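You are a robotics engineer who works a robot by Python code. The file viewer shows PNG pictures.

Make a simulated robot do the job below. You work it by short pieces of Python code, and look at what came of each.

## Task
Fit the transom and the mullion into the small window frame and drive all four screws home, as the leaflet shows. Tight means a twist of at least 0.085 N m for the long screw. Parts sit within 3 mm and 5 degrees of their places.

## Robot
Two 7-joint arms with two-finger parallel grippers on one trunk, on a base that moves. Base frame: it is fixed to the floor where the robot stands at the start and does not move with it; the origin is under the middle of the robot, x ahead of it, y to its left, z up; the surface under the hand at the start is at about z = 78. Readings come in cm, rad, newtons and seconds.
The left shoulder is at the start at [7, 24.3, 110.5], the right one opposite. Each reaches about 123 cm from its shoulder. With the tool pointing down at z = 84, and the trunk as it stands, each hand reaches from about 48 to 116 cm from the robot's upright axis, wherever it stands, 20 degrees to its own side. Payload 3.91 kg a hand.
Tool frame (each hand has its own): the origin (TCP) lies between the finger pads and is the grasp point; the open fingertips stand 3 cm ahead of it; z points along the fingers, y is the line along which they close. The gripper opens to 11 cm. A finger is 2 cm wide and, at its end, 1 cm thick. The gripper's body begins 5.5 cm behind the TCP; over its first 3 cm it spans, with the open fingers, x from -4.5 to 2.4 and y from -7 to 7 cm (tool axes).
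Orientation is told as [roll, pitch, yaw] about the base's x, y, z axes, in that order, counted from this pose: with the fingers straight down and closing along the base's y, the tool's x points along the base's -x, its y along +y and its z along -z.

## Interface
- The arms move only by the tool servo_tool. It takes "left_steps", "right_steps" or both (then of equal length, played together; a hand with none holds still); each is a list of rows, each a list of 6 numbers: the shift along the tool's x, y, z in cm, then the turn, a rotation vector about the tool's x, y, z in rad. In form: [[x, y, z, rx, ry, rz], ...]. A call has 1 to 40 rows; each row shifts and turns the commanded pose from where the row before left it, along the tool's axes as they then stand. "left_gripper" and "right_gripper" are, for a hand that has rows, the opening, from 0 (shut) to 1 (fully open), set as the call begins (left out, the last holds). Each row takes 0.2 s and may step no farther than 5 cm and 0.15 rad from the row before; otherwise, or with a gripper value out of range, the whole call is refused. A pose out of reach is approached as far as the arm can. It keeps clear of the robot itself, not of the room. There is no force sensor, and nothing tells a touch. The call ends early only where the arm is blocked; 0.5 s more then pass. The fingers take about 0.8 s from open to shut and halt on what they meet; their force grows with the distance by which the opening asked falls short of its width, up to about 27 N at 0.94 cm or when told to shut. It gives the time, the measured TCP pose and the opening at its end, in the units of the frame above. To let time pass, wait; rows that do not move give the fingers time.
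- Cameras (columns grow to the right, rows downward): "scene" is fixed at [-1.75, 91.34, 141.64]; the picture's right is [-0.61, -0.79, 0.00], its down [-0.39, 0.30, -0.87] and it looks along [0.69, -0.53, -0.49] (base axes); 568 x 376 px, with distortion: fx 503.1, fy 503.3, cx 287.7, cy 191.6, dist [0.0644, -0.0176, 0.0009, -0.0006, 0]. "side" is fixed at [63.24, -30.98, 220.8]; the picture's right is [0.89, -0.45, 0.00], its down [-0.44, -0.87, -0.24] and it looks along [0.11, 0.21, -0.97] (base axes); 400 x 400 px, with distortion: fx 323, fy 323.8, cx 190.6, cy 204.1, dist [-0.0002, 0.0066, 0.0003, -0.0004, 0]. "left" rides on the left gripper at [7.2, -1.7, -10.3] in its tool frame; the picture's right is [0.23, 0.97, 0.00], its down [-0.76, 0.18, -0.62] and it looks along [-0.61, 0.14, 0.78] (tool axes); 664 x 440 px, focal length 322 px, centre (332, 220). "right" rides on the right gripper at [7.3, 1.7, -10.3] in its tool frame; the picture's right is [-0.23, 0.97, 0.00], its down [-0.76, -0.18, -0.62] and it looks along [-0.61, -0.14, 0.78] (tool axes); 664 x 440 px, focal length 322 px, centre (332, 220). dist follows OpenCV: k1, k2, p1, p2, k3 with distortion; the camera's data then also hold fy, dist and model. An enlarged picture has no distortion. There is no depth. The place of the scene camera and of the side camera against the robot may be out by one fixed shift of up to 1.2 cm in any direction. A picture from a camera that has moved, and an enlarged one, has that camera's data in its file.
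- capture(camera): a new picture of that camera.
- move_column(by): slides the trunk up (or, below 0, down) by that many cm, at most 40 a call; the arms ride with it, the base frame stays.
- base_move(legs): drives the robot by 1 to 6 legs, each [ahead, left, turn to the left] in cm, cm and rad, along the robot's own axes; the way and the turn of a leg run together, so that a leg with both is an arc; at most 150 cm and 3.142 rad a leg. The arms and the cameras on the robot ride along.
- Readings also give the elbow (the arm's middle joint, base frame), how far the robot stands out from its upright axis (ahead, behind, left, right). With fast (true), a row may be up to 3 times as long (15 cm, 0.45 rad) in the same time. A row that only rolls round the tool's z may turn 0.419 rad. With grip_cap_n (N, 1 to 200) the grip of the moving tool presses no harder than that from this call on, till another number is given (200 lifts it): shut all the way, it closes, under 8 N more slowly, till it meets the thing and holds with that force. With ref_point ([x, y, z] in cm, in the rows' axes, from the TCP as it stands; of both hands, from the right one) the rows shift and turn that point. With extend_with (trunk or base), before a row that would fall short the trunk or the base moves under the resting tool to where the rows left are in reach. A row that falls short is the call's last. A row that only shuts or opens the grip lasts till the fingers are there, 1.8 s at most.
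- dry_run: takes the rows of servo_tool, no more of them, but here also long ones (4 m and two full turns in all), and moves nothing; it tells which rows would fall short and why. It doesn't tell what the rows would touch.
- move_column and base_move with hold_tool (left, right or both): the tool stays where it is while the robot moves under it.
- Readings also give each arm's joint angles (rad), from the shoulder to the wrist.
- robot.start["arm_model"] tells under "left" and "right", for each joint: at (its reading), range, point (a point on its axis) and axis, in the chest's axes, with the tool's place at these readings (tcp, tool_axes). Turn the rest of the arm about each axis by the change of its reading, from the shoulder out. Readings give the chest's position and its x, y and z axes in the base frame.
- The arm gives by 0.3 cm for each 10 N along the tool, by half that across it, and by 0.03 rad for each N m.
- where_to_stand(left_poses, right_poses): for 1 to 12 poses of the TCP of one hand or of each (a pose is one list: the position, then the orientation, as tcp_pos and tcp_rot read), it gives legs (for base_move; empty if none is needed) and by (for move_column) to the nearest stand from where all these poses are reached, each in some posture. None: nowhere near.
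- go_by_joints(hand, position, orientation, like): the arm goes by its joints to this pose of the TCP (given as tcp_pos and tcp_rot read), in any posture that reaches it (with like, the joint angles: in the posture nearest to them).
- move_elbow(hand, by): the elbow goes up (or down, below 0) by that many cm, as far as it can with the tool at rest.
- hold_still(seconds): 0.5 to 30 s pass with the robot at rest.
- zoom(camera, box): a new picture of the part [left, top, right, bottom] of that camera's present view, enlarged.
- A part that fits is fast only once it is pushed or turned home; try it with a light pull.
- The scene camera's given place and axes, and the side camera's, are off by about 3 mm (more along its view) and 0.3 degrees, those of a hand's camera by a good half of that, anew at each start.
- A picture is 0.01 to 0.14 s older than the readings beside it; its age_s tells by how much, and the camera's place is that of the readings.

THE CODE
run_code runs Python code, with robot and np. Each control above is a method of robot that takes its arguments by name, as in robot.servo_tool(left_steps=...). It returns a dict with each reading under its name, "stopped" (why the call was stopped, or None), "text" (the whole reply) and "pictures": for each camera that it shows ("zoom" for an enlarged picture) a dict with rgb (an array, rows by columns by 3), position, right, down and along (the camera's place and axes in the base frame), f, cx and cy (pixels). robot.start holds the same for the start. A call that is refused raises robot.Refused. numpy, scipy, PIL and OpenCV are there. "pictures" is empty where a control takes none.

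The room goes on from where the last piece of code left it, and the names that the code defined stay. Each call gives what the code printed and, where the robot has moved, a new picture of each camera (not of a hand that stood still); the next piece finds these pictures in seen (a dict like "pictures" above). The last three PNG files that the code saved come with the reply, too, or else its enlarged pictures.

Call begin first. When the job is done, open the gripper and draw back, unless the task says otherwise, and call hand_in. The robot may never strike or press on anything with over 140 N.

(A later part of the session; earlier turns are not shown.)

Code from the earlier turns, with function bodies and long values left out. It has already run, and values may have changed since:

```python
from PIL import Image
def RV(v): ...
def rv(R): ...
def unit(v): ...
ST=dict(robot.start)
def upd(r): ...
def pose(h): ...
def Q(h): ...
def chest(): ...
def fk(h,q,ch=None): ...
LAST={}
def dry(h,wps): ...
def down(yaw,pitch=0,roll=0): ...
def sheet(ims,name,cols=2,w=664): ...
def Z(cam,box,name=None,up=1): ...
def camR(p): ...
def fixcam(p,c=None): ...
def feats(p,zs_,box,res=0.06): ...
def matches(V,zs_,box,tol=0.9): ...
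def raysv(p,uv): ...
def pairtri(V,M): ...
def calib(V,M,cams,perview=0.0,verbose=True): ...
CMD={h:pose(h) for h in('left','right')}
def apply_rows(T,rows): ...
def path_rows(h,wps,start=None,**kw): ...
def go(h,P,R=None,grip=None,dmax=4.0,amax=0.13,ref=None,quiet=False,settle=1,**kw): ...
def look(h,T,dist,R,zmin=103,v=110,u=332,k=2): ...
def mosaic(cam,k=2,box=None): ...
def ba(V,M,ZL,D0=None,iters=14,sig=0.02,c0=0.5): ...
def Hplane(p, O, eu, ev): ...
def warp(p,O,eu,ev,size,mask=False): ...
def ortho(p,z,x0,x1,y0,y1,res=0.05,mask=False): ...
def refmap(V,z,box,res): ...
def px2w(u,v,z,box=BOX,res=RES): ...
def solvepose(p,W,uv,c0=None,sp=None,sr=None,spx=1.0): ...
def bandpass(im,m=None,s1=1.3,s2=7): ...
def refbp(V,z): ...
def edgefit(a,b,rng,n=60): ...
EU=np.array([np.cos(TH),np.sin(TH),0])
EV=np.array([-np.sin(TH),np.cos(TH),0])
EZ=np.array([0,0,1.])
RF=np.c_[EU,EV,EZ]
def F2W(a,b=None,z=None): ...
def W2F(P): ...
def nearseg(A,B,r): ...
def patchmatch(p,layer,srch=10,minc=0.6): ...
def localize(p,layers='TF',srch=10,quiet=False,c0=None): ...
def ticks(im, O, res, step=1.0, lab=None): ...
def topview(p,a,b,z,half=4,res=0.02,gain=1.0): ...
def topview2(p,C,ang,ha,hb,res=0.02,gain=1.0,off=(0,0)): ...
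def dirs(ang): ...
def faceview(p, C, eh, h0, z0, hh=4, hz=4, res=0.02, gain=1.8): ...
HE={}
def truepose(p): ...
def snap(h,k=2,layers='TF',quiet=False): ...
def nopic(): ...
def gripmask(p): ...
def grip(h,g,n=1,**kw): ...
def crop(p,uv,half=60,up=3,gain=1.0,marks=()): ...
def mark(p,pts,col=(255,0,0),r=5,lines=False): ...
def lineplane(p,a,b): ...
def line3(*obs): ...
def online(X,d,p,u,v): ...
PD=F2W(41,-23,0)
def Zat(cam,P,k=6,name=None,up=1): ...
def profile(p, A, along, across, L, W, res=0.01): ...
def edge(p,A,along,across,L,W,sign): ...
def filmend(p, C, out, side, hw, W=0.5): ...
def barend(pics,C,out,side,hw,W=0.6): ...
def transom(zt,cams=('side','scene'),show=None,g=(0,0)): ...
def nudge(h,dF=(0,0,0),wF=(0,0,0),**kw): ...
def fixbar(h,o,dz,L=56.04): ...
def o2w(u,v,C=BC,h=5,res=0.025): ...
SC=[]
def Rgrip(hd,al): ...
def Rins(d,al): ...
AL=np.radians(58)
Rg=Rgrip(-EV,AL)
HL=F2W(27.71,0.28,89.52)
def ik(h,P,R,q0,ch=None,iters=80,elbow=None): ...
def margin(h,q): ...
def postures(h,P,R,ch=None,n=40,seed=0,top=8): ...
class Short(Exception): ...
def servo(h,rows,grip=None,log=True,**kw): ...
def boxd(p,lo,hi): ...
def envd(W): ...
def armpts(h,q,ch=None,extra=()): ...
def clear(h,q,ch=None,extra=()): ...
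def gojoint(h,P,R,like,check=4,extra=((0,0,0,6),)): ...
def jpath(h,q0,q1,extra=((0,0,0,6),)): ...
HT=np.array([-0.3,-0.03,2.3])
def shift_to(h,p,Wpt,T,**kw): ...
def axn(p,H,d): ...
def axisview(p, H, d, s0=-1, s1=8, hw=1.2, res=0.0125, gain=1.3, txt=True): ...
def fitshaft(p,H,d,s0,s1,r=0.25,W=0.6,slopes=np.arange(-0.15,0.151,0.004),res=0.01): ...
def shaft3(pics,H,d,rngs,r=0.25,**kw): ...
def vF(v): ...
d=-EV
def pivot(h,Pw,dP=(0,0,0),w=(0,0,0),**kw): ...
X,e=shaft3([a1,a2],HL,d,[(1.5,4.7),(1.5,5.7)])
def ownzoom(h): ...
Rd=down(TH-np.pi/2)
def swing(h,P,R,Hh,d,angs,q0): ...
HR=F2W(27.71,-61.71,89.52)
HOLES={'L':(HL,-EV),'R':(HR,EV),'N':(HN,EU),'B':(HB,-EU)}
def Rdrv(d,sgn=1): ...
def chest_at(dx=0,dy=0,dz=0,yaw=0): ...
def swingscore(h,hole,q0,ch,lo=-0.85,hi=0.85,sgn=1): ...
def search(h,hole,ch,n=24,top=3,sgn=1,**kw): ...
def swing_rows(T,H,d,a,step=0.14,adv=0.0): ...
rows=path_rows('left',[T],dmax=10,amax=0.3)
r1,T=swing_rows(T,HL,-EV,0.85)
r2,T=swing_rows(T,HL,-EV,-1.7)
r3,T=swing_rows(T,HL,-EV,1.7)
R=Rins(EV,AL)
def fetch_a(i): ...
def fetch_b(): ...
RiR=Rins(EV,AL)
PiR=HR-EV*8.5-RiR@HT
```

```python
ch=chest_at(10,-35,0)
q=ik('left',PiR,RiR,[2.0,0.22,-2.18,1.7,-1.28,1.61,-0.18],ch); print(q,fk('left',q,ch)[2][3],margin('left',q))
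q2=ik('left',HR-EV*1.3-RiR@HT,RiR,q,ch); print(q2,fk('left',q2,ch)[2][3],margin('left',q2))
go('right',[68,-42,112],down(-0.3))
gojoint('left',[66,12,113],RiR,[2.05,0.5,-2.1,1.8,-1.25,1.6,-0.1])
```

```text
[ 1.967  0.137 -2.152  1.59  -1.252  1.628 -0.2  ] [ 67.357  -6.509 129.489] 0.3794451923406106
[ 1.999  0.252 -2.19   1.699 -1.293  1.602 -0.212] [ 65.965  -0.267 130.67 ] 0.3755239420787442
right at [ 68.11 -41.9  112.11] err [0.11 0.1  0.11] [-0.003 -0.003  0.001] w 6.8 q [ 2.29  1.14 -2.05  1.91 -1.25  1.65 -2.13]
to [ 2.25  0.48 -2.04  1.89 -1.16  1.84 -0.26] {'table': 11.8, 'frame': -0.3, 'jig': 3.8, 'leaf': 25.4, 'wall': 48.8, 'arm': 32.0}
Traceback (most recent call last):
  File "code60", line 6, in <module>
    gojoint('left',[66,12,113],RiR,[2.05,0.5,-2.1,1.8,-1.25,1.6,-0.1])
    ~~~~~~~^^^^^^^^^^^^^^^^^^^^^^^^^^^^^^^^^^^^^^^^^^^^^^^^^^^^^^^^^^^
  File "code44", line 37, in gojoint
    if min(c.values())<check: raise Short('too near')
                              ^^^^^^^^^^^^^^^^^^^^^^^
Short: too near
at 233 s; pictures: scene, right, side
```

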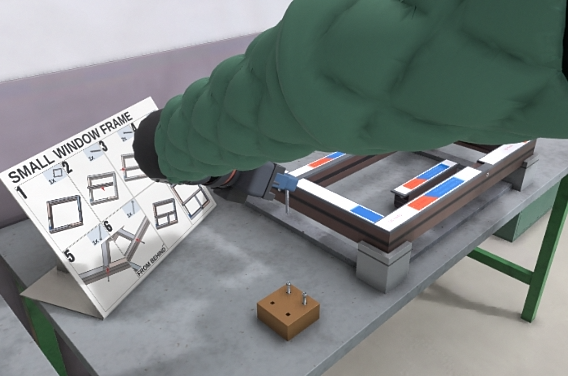

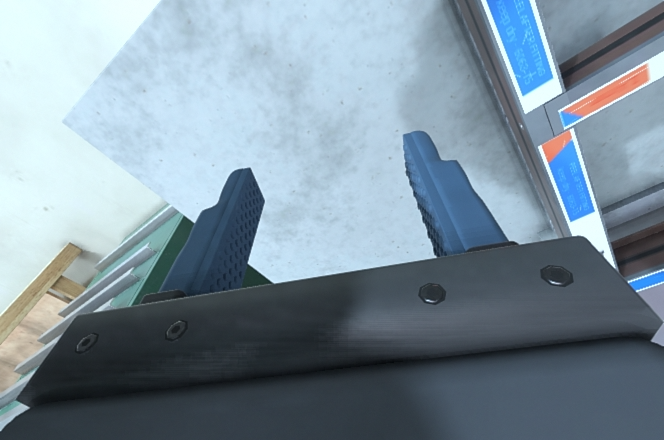

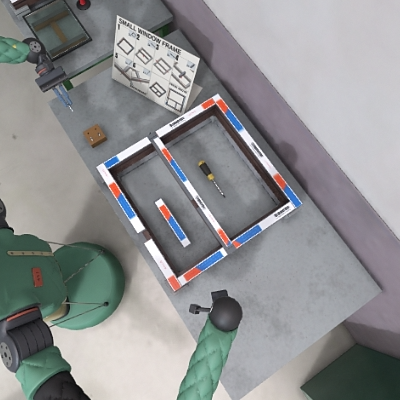

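```python
def plan_joint(h,P,R,like,n=3,zmin=112,extra=((0,0,0,6),)):
    q0=Q(h); q1=ik(h,np.array(P,float),R,like); legs=[]; qp=q0; P0=pose(h)[0]
    for i in range(1,n+1):
        q=q0+(q1-q0)*i/n; p,Rt,_,_=fk(h,q)
        if i<n:
            pl=P0+(np.array(P)-P0)*i/n; pl[2]=max(pl[2],zmin); q_=ik(h,pl,Rt,q)
            if q_ is None or margin(h,q_)<0.05: pl=p.copy(); pl[2]=max(p[2],zmin); q_=ik(h,pl,Rt,q)
            q=q_;p=pl
        else: p,Rt=np.array(P,float),R
        print(p.round(0),q.round(2),'elbow',fk(h,q)[2][3].round(0),jpath(h,qp,q,extra)); legs.append((p,Rt,q)); qp=q
    return legs
legs=plan_joint('left',[66,14,113],RiR,[2.05,0.5,-2.1,1.8,-1.25,1.6,-0.1])
for l in legs: gojoint('left',*l,check=6)
```

```text
[ 56.  41. 112.] [ 1.07  1.48 -0.88  1.98 -0.37  1.41 -0.98] elbow [ 15.  78. 109.] {'table': 24.4, 'frame': 16.8, 'jig': 19.9, 'leaf': 32.8, 'wall': 57.4, 'arm': 62.8}
[ 61.  27. 112.] [ 1.73  1.06 -1.49  1.88 -0.63  1.76 -0.72] elbow [ 36.  69. 116.] {'table': 25.7, 'frame': 13.6, 'jig': 18.1, 'leaf': 32.9, 'wall': 48.5, 'arm': 57.0}
[ 66.  14. 113.] [ 2.26  0.51 -2.05  1.91 -1.18  1.85 -0.27] elbow [ 46.  48. 140.] {'table': 26.8, 'frame': 14.7, 'jig': 19.3, 'leaf': 38.1, 'wall': 48.5, 'arm': 34.0}
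to [ 1.07  1.48 -0.88  1.98 -0.37  1.41 -0.98] {'table': 24.4, 'frame': 16.8, 'jig': 19.9, 'leaf': 32.8, 'wall': 57.4, 'arm': 62.8}
left at [ 55.74  40.68 111.87] err [ 0.027  0.06  -0.13 ] [-0.004 -0.002  0.005] q [-0.12  2.04 -0.04  2.    0.07  1.32 -1.53] elbow [13.63, 72.71, 134.55]
to [ 1.73  1.06 -1.49  1.88 -0.63  1.76 -0.72] {'table': 22.5, 'frame': 11.0, 'jig': 14.8, 'leaf': 28.4, 'wall': 48.5, 'arm': 56.9}
left at [ 60.8   27.25 111.98] err [-0.057 -0.06  -0.02 ] [-0.001 -0.002  0.004] q [ 1.7   1.07 -1.43  1.91 -0.63  1.77 -0.69] elbow [36.23, 69.62, 114.91]
to [ 2.26  0.52 -2.05  1.91 -1.18  1.85 -0.27] {'table': 26.9, 'frame': 15.2, 'jig': 19.5, 'leaf': 39.4, 'wall': 49.6, 'arm': 34.2}
left at [ 65.93  14.08 112.91] err [-0.07  0.08 -0.09] [ 0.     0.003 -0.002] q [ 2.33  0.5  -2.12  1.93 -1.14  1.79 -0.29] elbow [44.08, 47.09, 142.94]
at 247 s; pictures: scene, left, side
```

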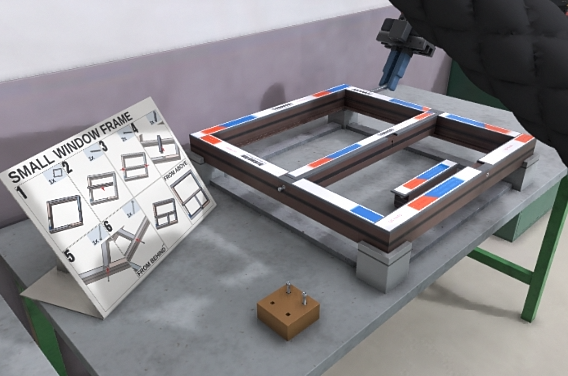

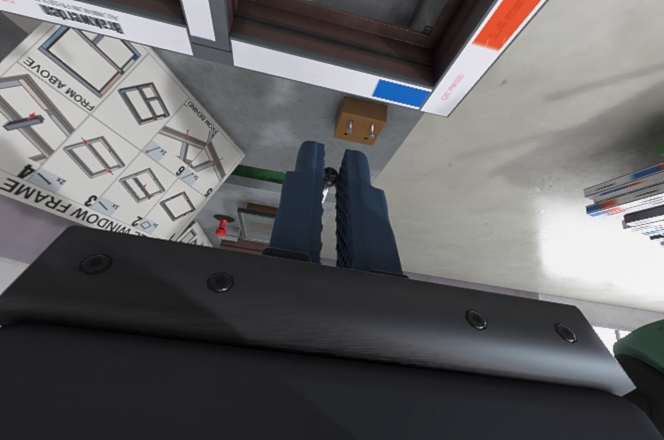

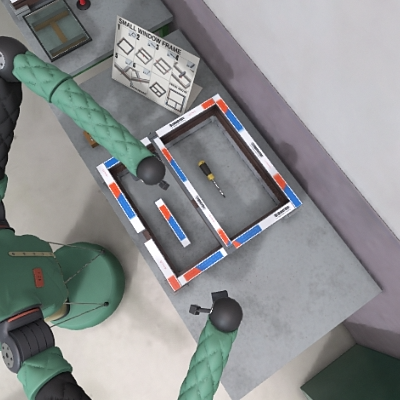

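```python
Rl=down(-1.9)@RV([0,-0.35,0]); print(dry('right',[([62,-42,116],Rl)]))
go('right',[62,-42,116],Rl,grip=1.0); print(ST['right_elbow'],ST['stands out'])
```

```text
every row is in reach
right at [ 62.06 -41.9  116.29] err [0.06 0.1  0.29] [-0.009 -0.004  0.003] w 10.99 q [ 2.47  1.06 -2.18  2.02 -1.28  1.91 -0.44]
[26.66, -69.81, 132.15] [72.8, 27.0, 56.0, 79.7]
at 251 s; pictures: scene, right, side
```

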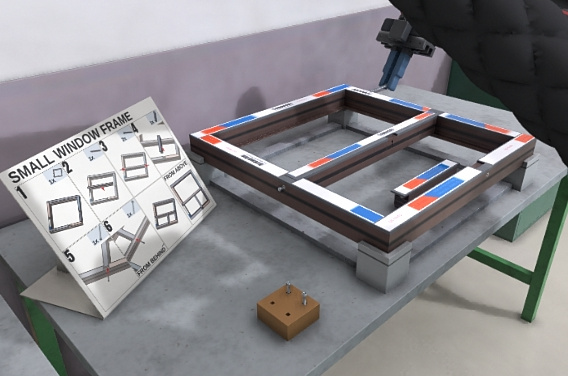

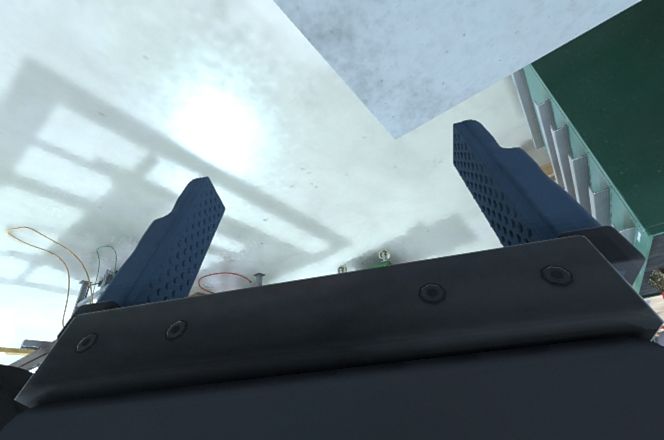

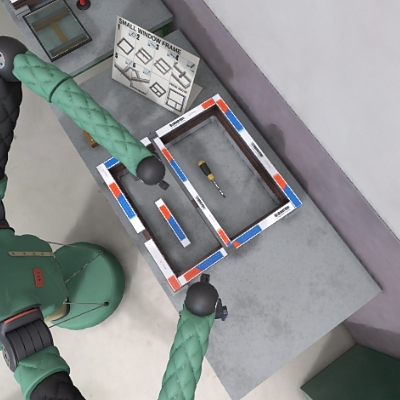

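```python
def basego(x,y,th=0.0):
    bx,by,bt=ST['robot x, y, heading']; dx,dy=x-bx,y-by
    r=upd(robot.base_move(legs=[[float(np.cos(bt)*dx+np.sin(bt)*dy),float(-np.sin(bt)*dx+np.cos(bt)*dy),float(th-bt)]])); LAST['r']=r
    r=upd(robot.hold_still(seconds=0.6))
    for h in CMD: CMD[h]=pose(h)
    print('base',ST['robot x, y, heading'],ST['chest position'],CMD['left'][0],CMD['right'][0])
go('right',[62,-38,114],down(-0.2))
basego(10,-35)
p=snap('left'); p=snap('right'); nopic()
```

```text
right at [ 62.04 -37.78 113.99] err [ 0.04  0.22 -0.01] [-0.002 -0.002  0.002] w 10.99 q [ 2.35  1.16 -2.01  2.05 -1.19  1.68 -2.09]
base [9.83, -35.33, -0.001] [10.58, -35.79, 110.3] [ 75.81 -21.52 112.98] [ 71.63 -73.5  114.15]
loc left [94, 29] inl 116 med px 0.17 d [ 0.    0.06 -0.04 -0.08 -0.03 -0.07] sd [0.036 0.026 0.019]
 true-cmd [-0.139 -0.173 -0.003] [-0.09  0.06 -0.06]
loc right [52, 0] inl 45 med px 0.18 d [-0.04  0.06  0.   -0.12  0.01 -0.15] sd [0.03  0.042 0.042]
 true-cmd [ 0.047 -0.021  0.004] [ 0.18  0.04 -0.05]
at 257 s; pictures: scene, right, left, side, n.png
```

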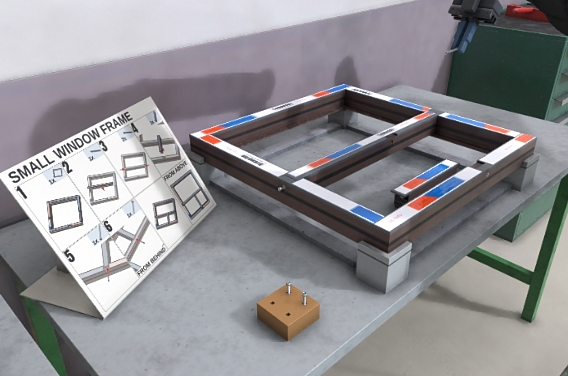

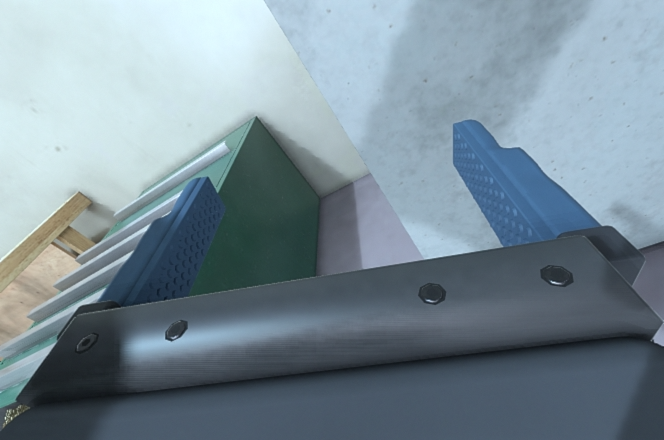

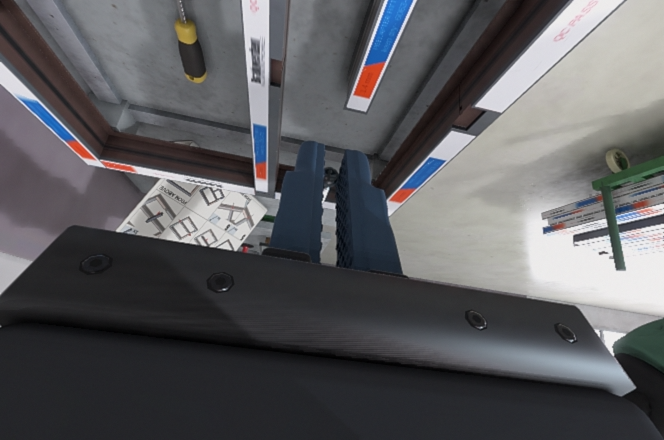

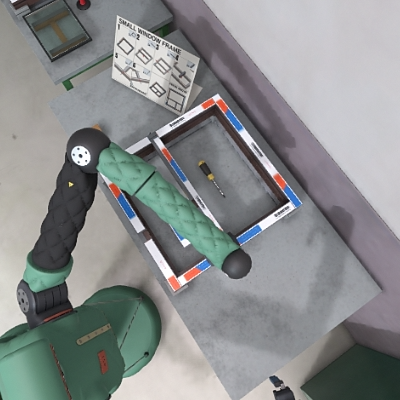

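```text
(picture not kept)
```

```python
wps=[(PiR+EZ*12,RiR),(PiR,RiR)]; print(dry('left',wps+[(HR-EV*1.3-RiR@HT,RiR)]))
go('left',*wps[0],dmax=3); go('left',*wps[1],dmax=2,settle=2); print(ST['left_elbow'])
def viewpose(h,T,los,dist,xhint,v=80,u=332):
    # camera at T-los*dist, T seen at pixel (u,v); tool x as near to xhint as it goes
    o,Rc=HE[h]; dt=Rc@unit([(u-332)/322.2,(v-220)/322.2,1]); los=unit(los)
    def fr(a,b): b=unit(b-a*(a@b)); return np.c_[a,b,np.cross(a,b)]
    R=fr(los,np.array(xhint,float))@fr(dt,np.array([1.,0,0])).T
    return np.array(T)-los*dist-R@o,R
def chk(h,P,R,q0=None):
    q=ik(h,P,R,Q(h) if q0 is None else q0)
    if q is None: print(P.round(0),'no ik'); return None
    print(P.round(0),q.round(2),'el',fk(h,q)[2][3].round(0),{k:round(float(v),1) for k,v in clear(h,q,extra=[(0,y,z,1.5) for y in(-6,6) for z in(-2,2)]).items()}); return q
TRv=HR-EV*3
OV1=viewpose('right',TRv,RF@[0.92,0.2,-0.36],30,-EZ); OV2=viewpose('right',TRv,RF@[0.5,0.15,-0.85],36,-EU)
for T in(OV1,OV2): chk('right',*T); print(dry('right',[T]))
```

```text
every row is in reach
left at [ 84.64 -37.73 103.45] err [ 0.083 -0.222  0.138] [ 0.     0.002 -0.002] w 0.78 q [ 2.12  0.18 -2.09  1.61 -1.16  1.73 -0.26]
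left at [ 84.46 -37.73  91.34] err [-0.097 -0.222  0.028] [ 0.     0.002 -0.002] w 0.78 q [ 2.    0.15 -2.16  1.63 -1.24  1.61 -0.19]
[66.9, -6.41, 130.51]
[ 70. -37. 100.] [ 2.03  0.63 -2.01  2.45 -2.48  1.15 -1.36] el [ 58. -90. 129.] {'table': 19.2, 'frame': 6.7, 'jig': 12.5, 'leaf': 77.5, 'wall': 59.5, 'arm': 2.7}
every row is in reach
[ 76. -37. 112.] [ 2.19  0.61 -1.89  2.03 -1.28  1.1  -1.89] el [ 55. -89. 136.] {'table': 29.3, 'frame': 19.1, 'jig': 26.8, 'leaf': 79.6, 'wall': 54.9, 'arm': -3.6}
right hand would fall short: row 1 (row 1: the arm would meet the other arm; short by 3.7 cm and 0.052 rad; the last pose is in reach with the trunk moved by -15.0 cm; with extend_with the robot looks for a place from which the rows are in reach)
at 262 s; pictures: scene, left, side
```

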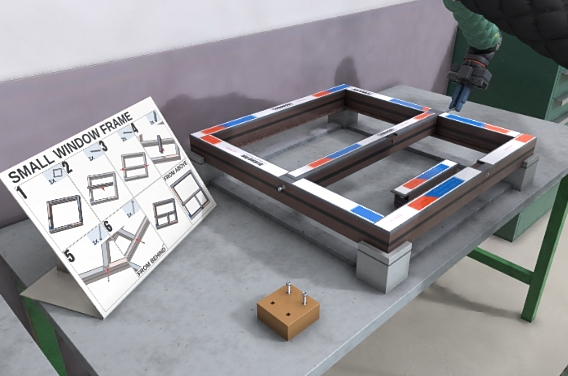

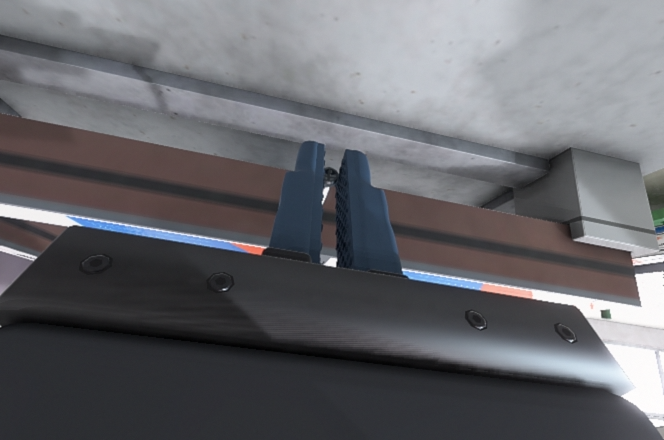

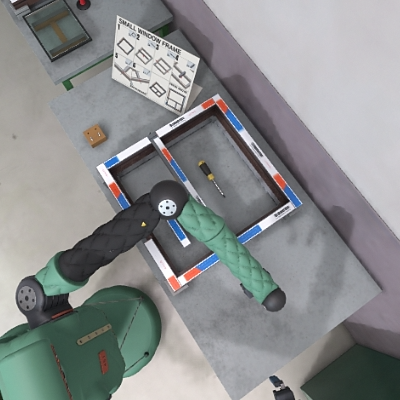

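```python
OV1=viewpose('right',TRv,RF@[0.85,0.48,-0.2],34,-EZ,v=130); OV2=viewpose('right',TRv,RF@[0.62,0.25,-0.74],46,-EU,v=130)
for T in(OV2,OV1): chk('right',*T); print(dry('right',[T]))
print(dry('right',[OV2,OV1,OV2]))
```

```text
[ 66. -43. 116.] [ 2.27  0.84 -1.84  2.26 -1.2   1.02 -1.85] el [ 47. -98. 134.] {'table': 32.1, 'frame': 24.8, 'jig': 28.0, 'leaf': 89.5, 'wall': 65.3, 'arm': 5.5}
every row is in reach
[ 68. -44.  97.] [ 1.87  0.95 -1.98  2.5  -2.56  0.78 -1.79] el [  50. -103.  119.] {'table': 15.6, 'frame': 7.8, 'jig': 9.5, 'leaf': 84.7, 'wall': 60.7, 'arm': 4.3}
every row is in reach
every row is in reach
at 262 s; pictures: scene, side
```

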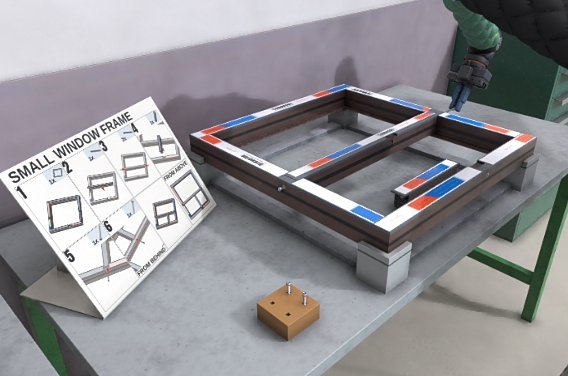

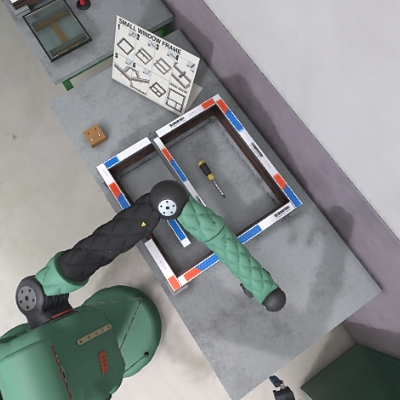

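```python
def locz(h,T,k=6,pl=None,quiet=False):
    # a sharp picture of T, placed with the correction found from the whole view
    pl=pl or snap(h,2,quiet=quiet); z=Zat(h,T,k)
    z['position']=pl['position'].copy(); z['right'],z['down'],z['along']=pl['right'],pl['down'],pl['along']; return z
go('right',OV2[0]-EV*6-EU*3,OV2[1],dmax=3); go('right',*OV2,dmax=2,settle=3); b2=locz('right',TRv)
go('right',(OV1[0]+OV2[0])/2-EU*3-EV*2,OV1[1],dmax=2.5,amax=0.1); go('right',*OV1,dmax=2,settle=3); b1=locz('right',TRv)
d=EV
X,e=shaft3([b1,b2],HR,d,(3.5,6.3)); print('axis at s=3',vF(X-e*3-(HR-d*3)),'dir',vF(e))
sheet([axisview(a,HR,d,-1,9.5,gain=1.5) for a in(b1,b2)],'a.png',cols=1,w=840)
```

```text
right at [ 64.07 -48.79 115.9 ] err [ 0.025  0.096 -0.012] [0.002 0.001 0.001] w 10.99 q [ 2.29  1.   -1.82  2.34 -1.17  1.08 -1.92]
right at [ 66.25 -42.62 115.94] err [-0.057 -0.049  0.028] [ 0.002 -0.002  0.001] w 10.99 q [ 2.26  0.86 -1.81  2.28 -1.2   1.03 -1.84]
loc right [184, 29] inl 201 med px 0.15 d [ 0.03 -0.04 -0.07  0.13  0.   -0.02] sd [0.016 0.022 0.009]
 true-cmd [ 0.069 -0.112  0.051] [ 0.18 -0.04 -0.  ]
clock: 267.9
left_tcp_pos: [84.57, -37.66, 91.41]
left_tcp_rot: [0.003, -0.56, 1.685]
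left_grip_width: 0.78
left_joint angles: [1.998, 0.148, -2.164, 1.625, -1.239, 1.613, -0.192]
left_elbow: [66.7, -6.44, 130.85]
right_tcp_pos: [65.03, -44.82, 108.54]
right_tcp_rot: [0.247, -0.836, 0.429]
right_grip_width: 10.99
right_joint angles: [2.183, 0.988, -1.918, 2.527, -1.972, 0.826, -1.885]
right_elbow: [44.2, -103.0, 128.23]
right hand out of reach, approached as far as the arm can: row 8 (row 8: joint 4 at its end (1 is at the shoulder); short by 1.1 cm and 0.087 rad)
right joints allow a turn about the tool's z of: [5.061, -1.571]
trunk travel left (down, up): [-54.9, 39.1]
robot x, y, heading: [9.83, -35.33, -0.001]
stands out: [81.5, 27.0, 37.4, 76.5]
chest position: [10.77, -35.81, 110.3]
chest axes: [[1.0, -0.002, -0.0091], [0.002, 1.0, 0.0029], [0.0091, -0.0029, 1.0]]
Traceback (most recent call last):
  File "code66", line 7, in <module>
    go('right',(OV1[0]+OV2[0])/2-EU*3-EV*2,OV1[1],dmax=2.5,amax=0.1); go('right',*OV1,dmax=2,settle=3); b1=locz('right',TRv)
    ~~^^^^^^^^^^^^^^^^^^^^^^^^^^^^^^^^^^^^^^^^^^^^^^^^^^^^^^^^^^^^^^
  File "code13", line 26, in go
    r=servo(h,path_rows(h,[(P,R)],dmax=dmax,amax=amax,ref=ref)+[[0.]*6]*settle,grip,**kw)
  File "code44", line 10, in servo
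    CMD[h]=pose(h); print(r['text']); raise Short(str(r['stopped']))
                                      ^^^^^^^^^^^^^^^^^^^^^^^^^^^^^^
Short: None
at 268 s; pictures: scene, right, side, 588_zoom.png, 589_zoom.png, 590_zoom.png
```

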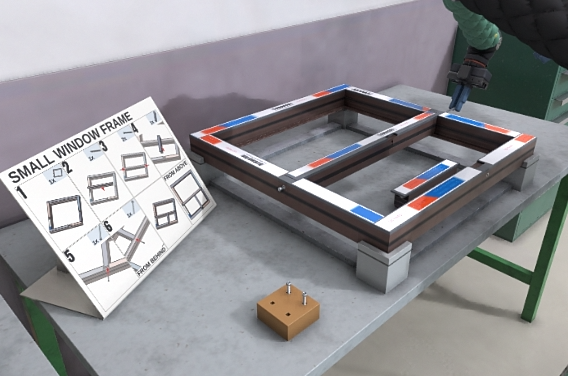

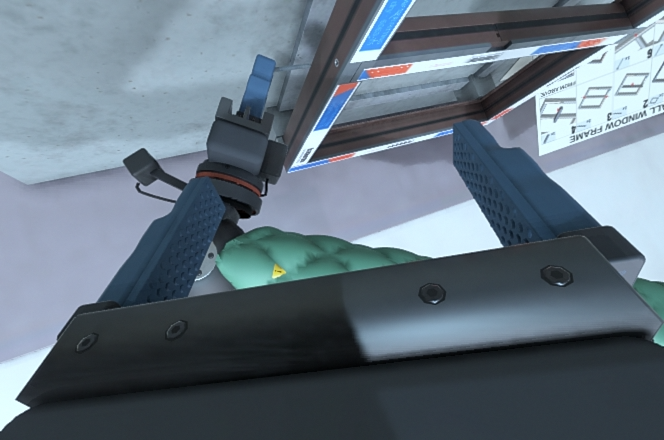

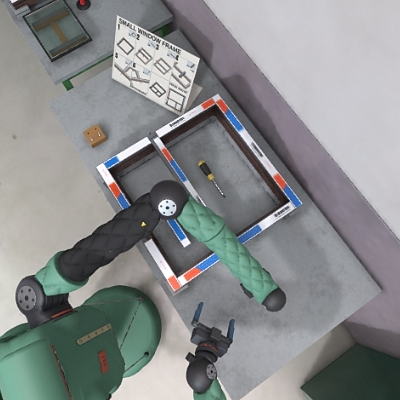

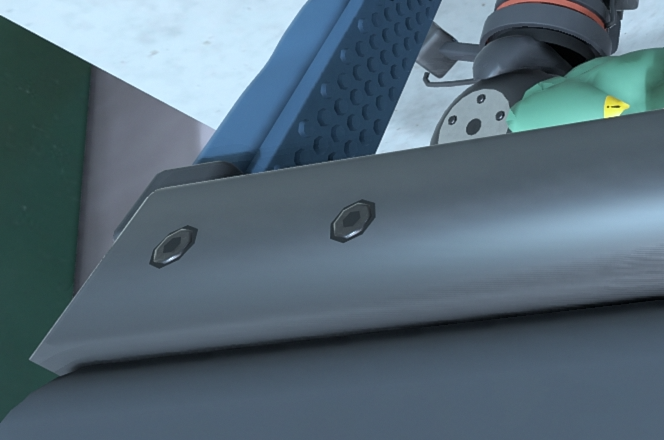

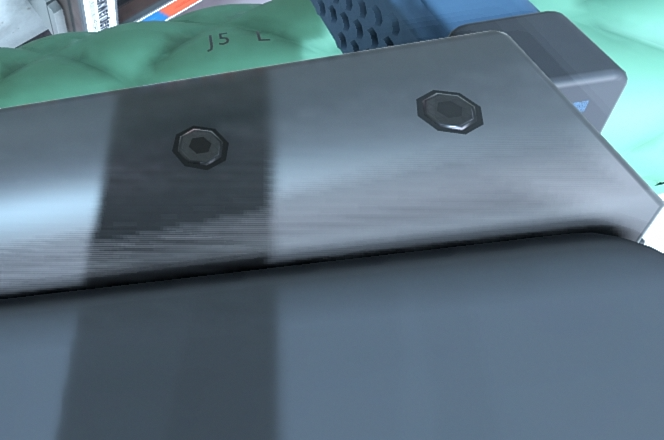

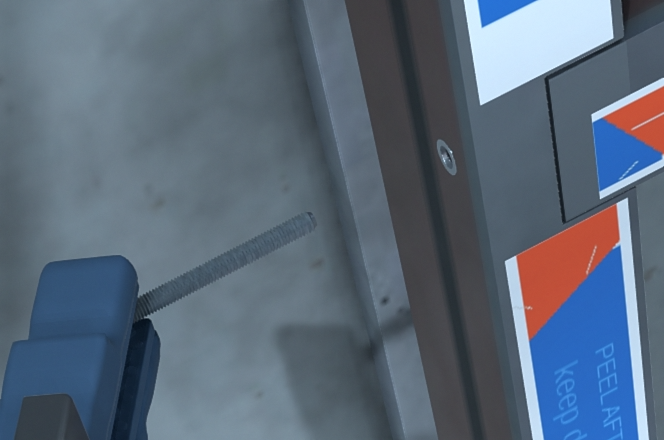

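```python
OV1=viewpose('right',TRv,RF@[0.85,0.48,-0.22],33,-EZ,v=190); chk('right',*OV1); print(dry('right',[OV1]))
go('right',*OV1,dmax=2,settle=3); b1=locz('right',TRv)
d=EV
X,e=shaft3([b1,b2],HR,d,(3.5,6.3)); print('axis at s=3',vF(X-e*3-(HR-d*3)),'dir',vF(e))
sheet([axisview(a,HR,d,-1,9.5,gain=1.5) for a in(b1,b2)],'a.png',cols=1,w=840)
```

```text
[ 68. -43.  95.] [ 1.96  0.88 -2.05  2.44 -2.27  0.73 -1.93] el [  52. -100.  122.] {'table': 13.0, 'frame': 6.2, 'jig': 7.5, 'leaf': 83.5, 'wall': 60.3, 'arm': 4.8}
every row is in reach
right at [ 68.04 -42.47  94.58] err [ 0.004  0.061 -0.033] [ 0.008  0.001 -0.001] w 10.99 q [ 1.94  0.9  -2.03  2.46 -2.27  0.74 -1.92]
loc right [45, 6] inl 44 med px 0.20 d [-0.   -0.02  0.07  0.18 -0.12  0.1 ] sd [0.022 0.017 0.013]
 true-cmd [0.008 0.083 0.03 ] [ 0.59  0.41 -0.02]
 fits [[0.109, 0.005, 0.002], [0.036, -0.135, 0.002]]
axis at s=3 [-0.231  0.     0.061] dir [-0.001  1.    -0.002]
at 270 s; pictures: scene, right, side, a.png
```

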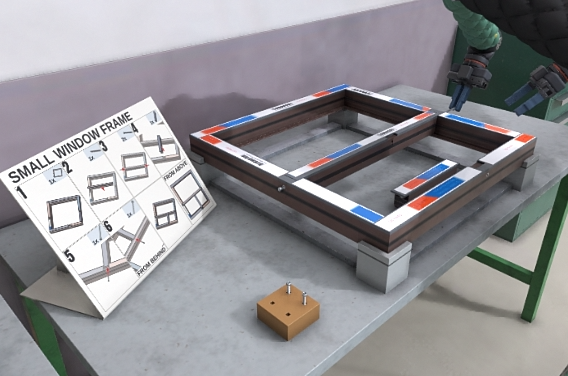

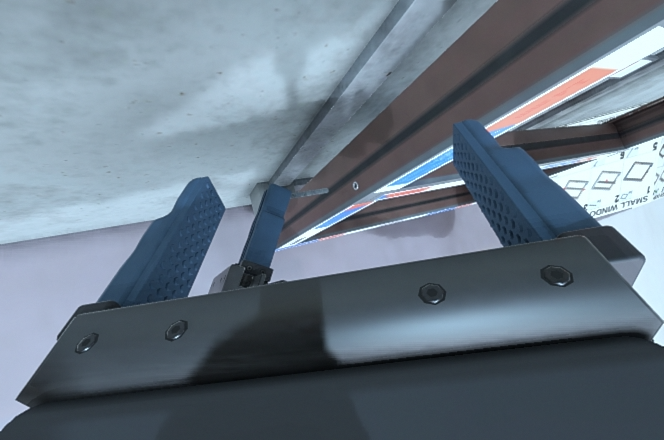

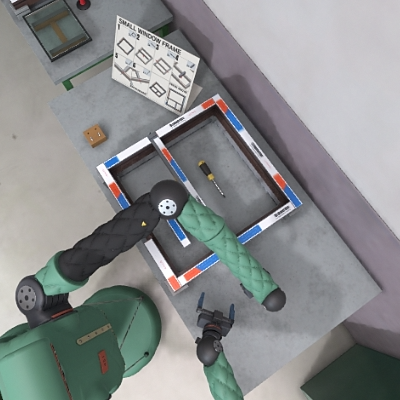

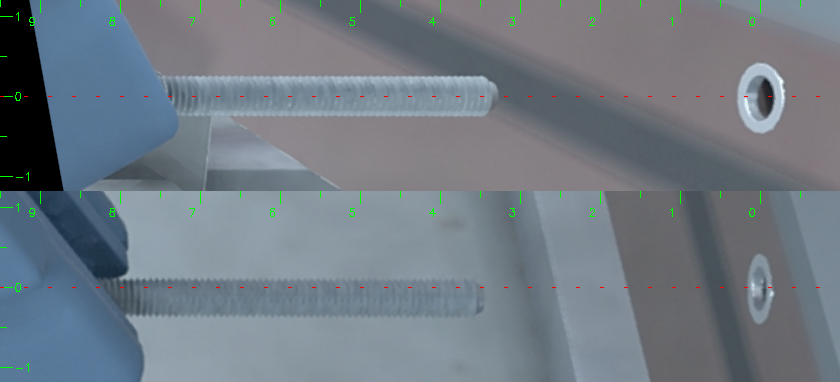

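```python
HR=F2W(27.70,-61.71,89.50); HOLES['R']=(HR,EV)
nudge('left',(0.22,2.9,-0.08),dmax=0.5,settle=3)
b1=locz('right',TRv)
OV2b=(OV2[0]-EU*1,OV2[1]); go('right',*OV2b,dmax=2,amax=0.1,settle=3); b2=locz('right',TRv)
X,e=shaft3([b1,b2],HR,d,(0.9,3.7)); print('axis at s=0.5',vF(X-e*.5-(HR-d*.5)),'dir',vF(e))
sheet([axisview(a,HR,d,-1,6.5,gain=1.5) for a in(b1,b2)],'a.png',cols=1,w=600)
```

```text
left at [ 84.46 -34.76  91.18] err [ 0.031 -0.158 -0.052] [ 0.001  0.004 -0.003] w 0.78 q [ 2.    0.19 -2.18  1.66 -1.26  1.6  -0.2 ]
loc right [43, 5] inl 43 med px 0.16 d [-0.01 -0.02  0.09  0.19 -0.14  0.1 ] sd [0.023 0.017 0.013]
 true-cmd [0.045 0.071 0.024] [ 0.6   0.44 -0.05]
right at [ 65.26 -42.56 115.85] err [-0.054  0.13  -0.062] [-0.     0.004  0.   ] w 10.99 q [ 2.3   0.86 -1.84  2.3  -1.19  1.02 -1.83]
loc right [176, 25] inl 191 med px 0.15 d [ 0.15  0.01  0.05 -0.09  0.05 -0.03] sd [0.017 0.024 0.009]
 true-cmd [-0.057 -0.017 -0.005] [-0.01  0.28  0.14]
 fits [[0.195, -0.08, 0.002], [0.027, 0.025, 0.002]]
axis at s=0.5 [ 0.134  0.    -0.122] dir [-0.001  1.    -0.002]
at 275 s; pictures: scene, right, left, side, a.png
```

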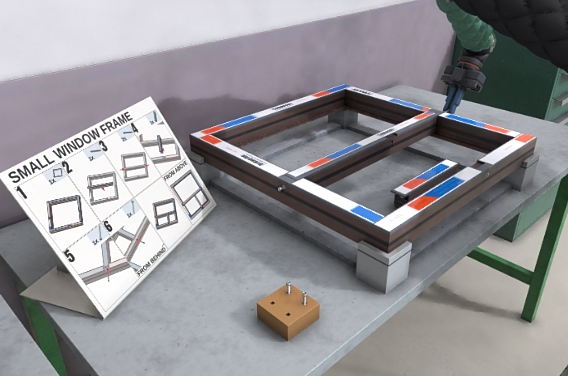

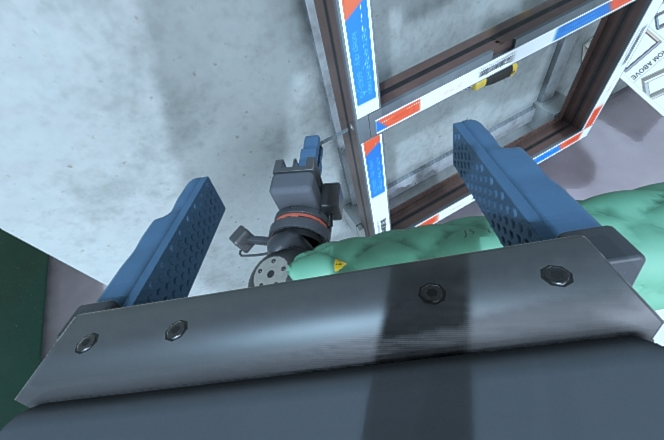

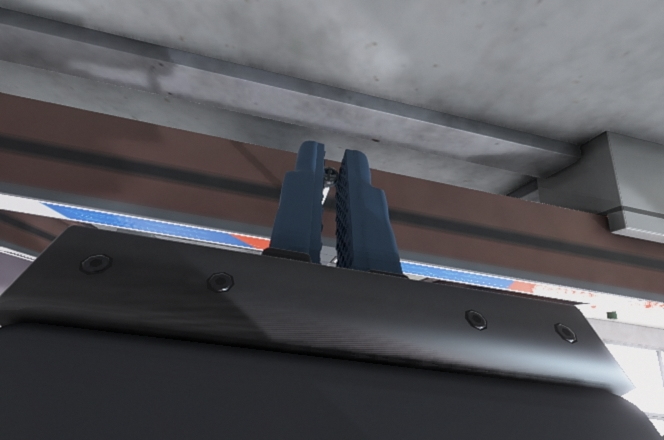

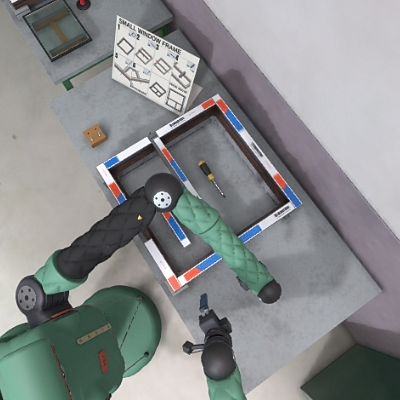

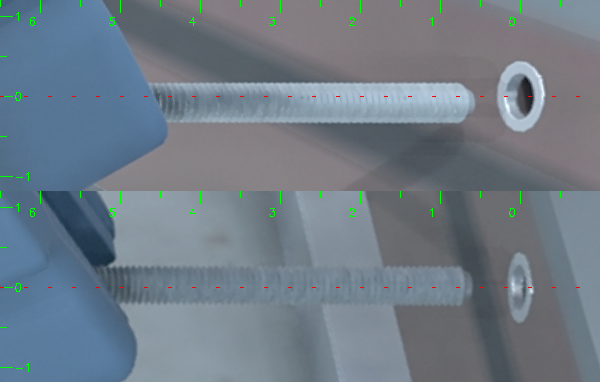

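```python
pl=snap('right')
nudge('left',(-0.08,0.3,0.08),dmax=0.3,settle=2); ims=[axisview(locz('right',TRv,quiet=True),HR,d,-1,6.5,gain=1.5)]
nudge('left',(0,1.8,0),dmax=0.15,settle=2); ims+=[axisview(locz('right',TRv,quiet=True),HR,d,-1,6.5,gain=1.5)]
sheet(ims+[ownzoom('left')[100:400]],'a.png',cols=1,w=600)
```

```text
loc right [176, 25] inl 190 med px 0.15 d [ 0.16  0.01  0.05 -0.08  0.05 -0.04] sd [0.017 0.024 0.009]
 true-cmd [-0.054 -0.014 -0.001] [-0.01  0.29  0.14]
left at [ 84.35 -34.44  91.3 ] err [ 0.036 -0.126 -0.012] [ 0.001  0.003 -0.004] w 0.78 q [ 2.01  0.2  -2.18  1.67 -1.26  1.6  -0.2 ]
left at [ 84.1  -32.64  91.34] err [ 0.001 -0.113  0.028] [ 0.001  0.003 -0.004] w 0.78 q [ 2.02  0.22 -2.2   1.7  -1.26  1.59 -0.2 ]
at 279 s; pictures: scene, left, side, a.png
```

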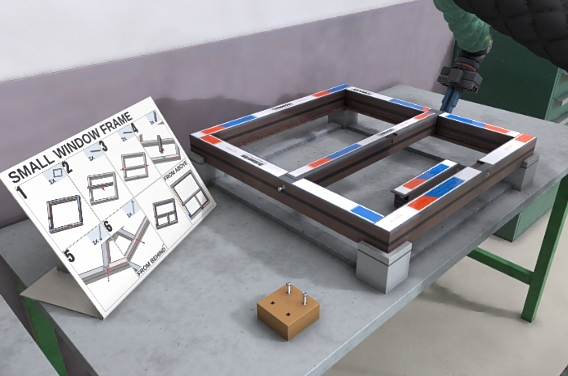

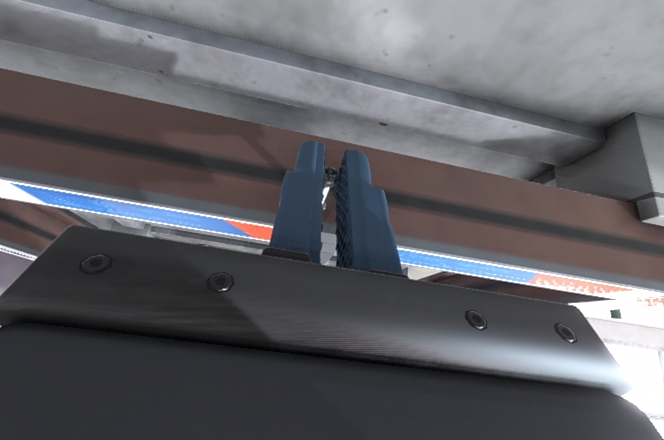

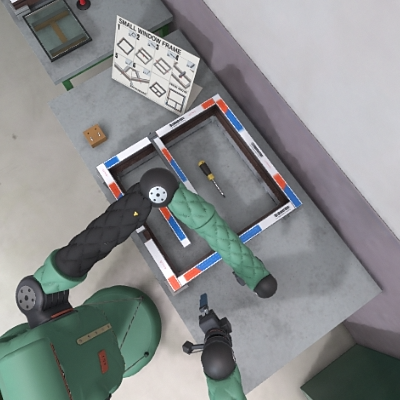

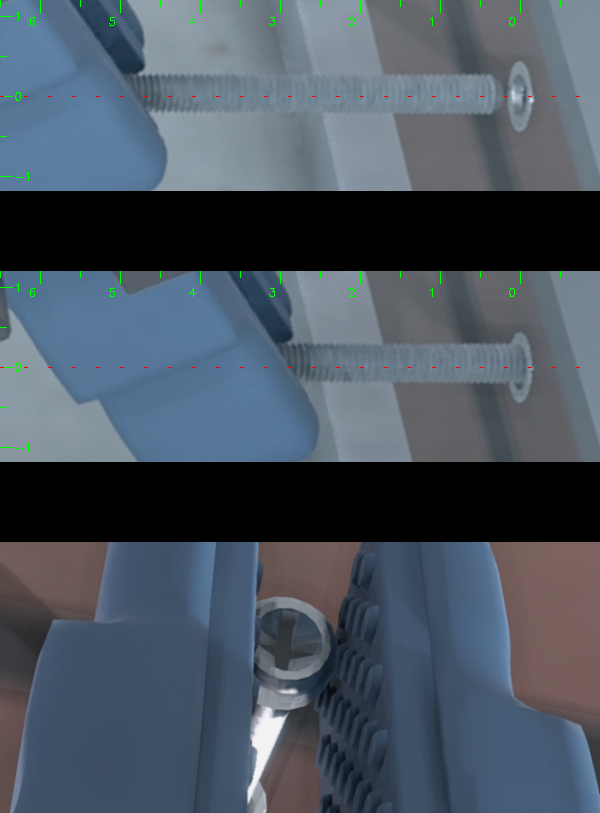

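```python
nudge('left',(-0.03,2.0,-0.02),dmax=0.2,settle=2); ims=[axisview(locz('right',TRv,quiet=True),HR,d,-1,4,gain=1.5)]; o1=ownzoom('left')
nudge('left',(0,0.62,0),dmax=0.1,settle=2); ims+=[axisview(locz('right',TRv,quiet=True),HR,d,-1,4,gain=1.5)]; o2=ownzoom('left')
grip('left',0.2);grip('left',0.2,2)
nudge('left',(0,-3,1),dmax=1,settle=2)
ims+=[axisview(locz('right',TRv,quiet=True),HR,d,-1,4,gain=1.5)]
sheet(ims+[o1,o2,Zat('left',HR-EV*1,6)['rgb']],'a.png',cols=3,w=400)
```

```text
left at [ 83.64 -30.66  91.15] err [-0.19  -0.116 -0.142] [ 0.001  0.003 -0.004] w 0.78 q [ 2.03  0.26 -2.2   1.73 -1.28  1.59 -0.21]
left at [ 83.8  -30.06  91.25] err [ 0.044 -0.131 -0.042] [ 0.001  0.003 -0.006] w 0.78 q [ 2.03  0.27 -2.21  1.74 -1.29  1.59 -0.21]
left grip 2.2
left grip 2.2
left at [ 84.1  -32.98  92.23] err [-0.015 -0.073 -0.062] [-0.001  0.003 -0.004] w 2.2 q [ 2.03  0.22 -2.19  1.7  -1.26  1.6  -0.21]
at 286 s; pictures: scene, left, side, a.png
```

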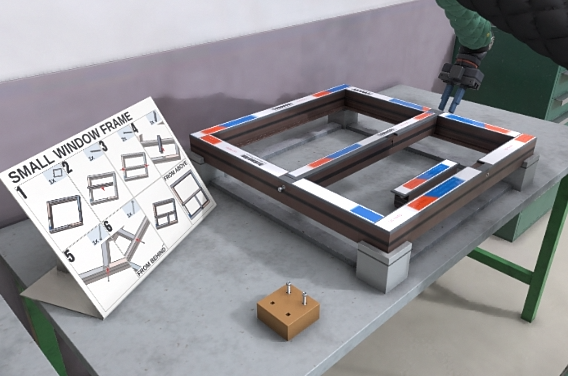

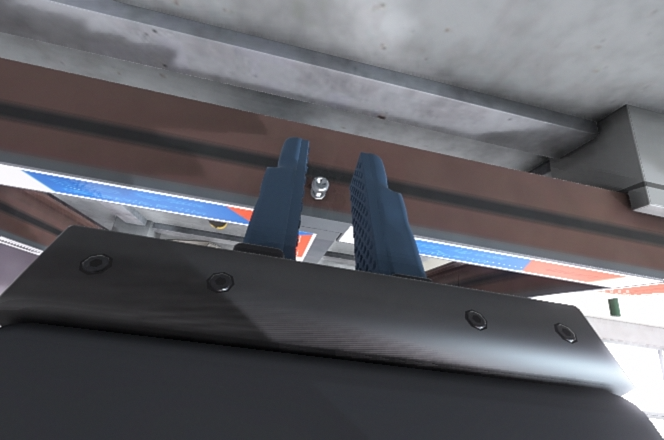

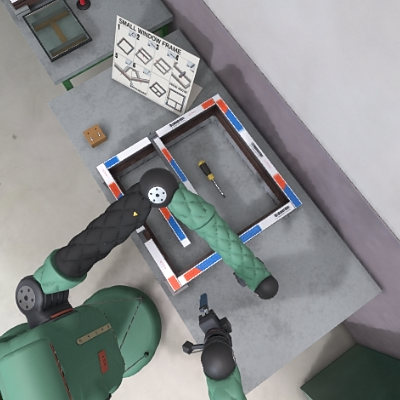

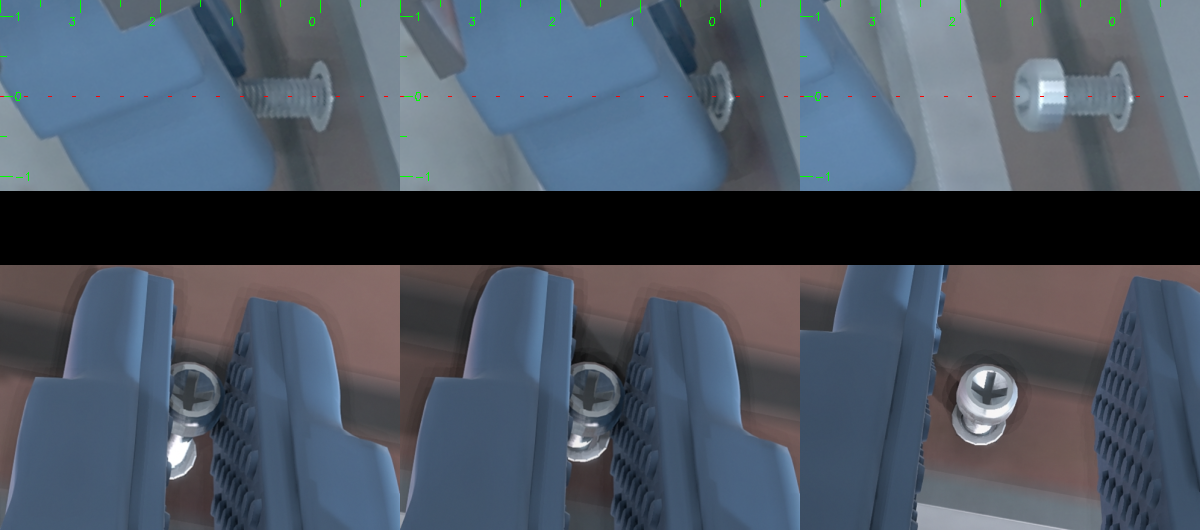

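```python
nudge('left',(0,-2,16),dmax=3)
def chest_abs(x,y,dz=0,yaw=0):
    bx,by,bt=ST['robot x, y, heading']; c,C=chest(); return np.array([x+0.9,y-0.3,c[2]+dz]),RV([0,0,yaw-bt])@C
for b_ in((10,-35),(10,-20),(10,-10),(0,-20),(10,-35,-15),(10,-20,-15)):
    print(b_); search('right','R',chest_abs(*b_),top=2)
for b_ in((10,-20),(10,-15)):
    print(b_); postures('right',np.array([PD[0],PD[1],81.4]),Rd,chest_abs(*b_),n=15,top=2)
nopic()
```

```text
left at [ 84.26 -35.01 108.21] err [-0.094 -0.117 -0.082] [-0.001  0.003 -0.004] w 2.2 q [ 2.18  0.22 -2.09  1.63 -1.13  1.77 -0.3 ]
(10, -35)
  right R none
(10, -20)
  right R none
(10, -10)
  right R [ 2.28  0.76 -2.57  1.83 -1.16  1.05  2.15] margin 0.00 q6 0.73 travel 1.80 [ 50. -71. 134.]
(0, -20)
  right R none
(10, -35, -15)
  right R none
(10, -20, -15)
  right R none
(10, -20)
[ 1.62 -0.2  -1.89  1.   -1.35  1.33 -0.53] margin 0.20 elbow [ 69. -31. 112.]
[ 1.15 -0.24 -1.06  1.   -2.27  1.81 -0.65] margin 0.16 elbow [ 65. -29.  91.]
(10, -15)
[ 1.49 -0.07 -1.65  1.13 -1.62  1.47 -0.49] margin 0.34 elbow [ 70. -33. 105.]
[ 1.66 -0.11 -1.94  1.13 -1.32  1.28 -0.51] margin 0.29 elbow [ 70. -31. 114.]
at 288 s; pictures: scene, left, side, n.png
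```

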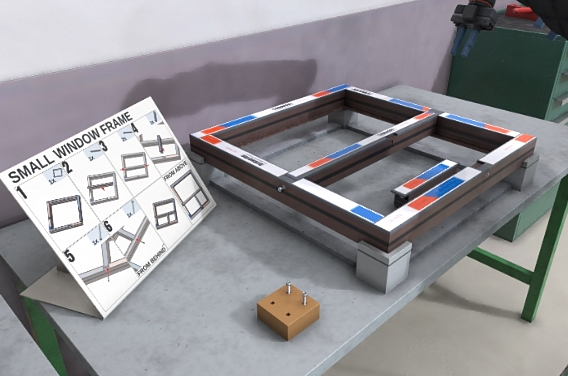

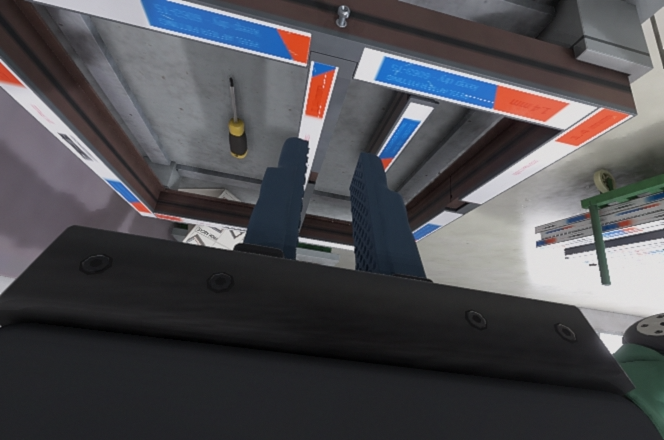

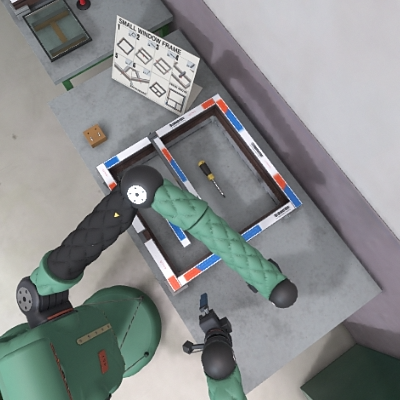

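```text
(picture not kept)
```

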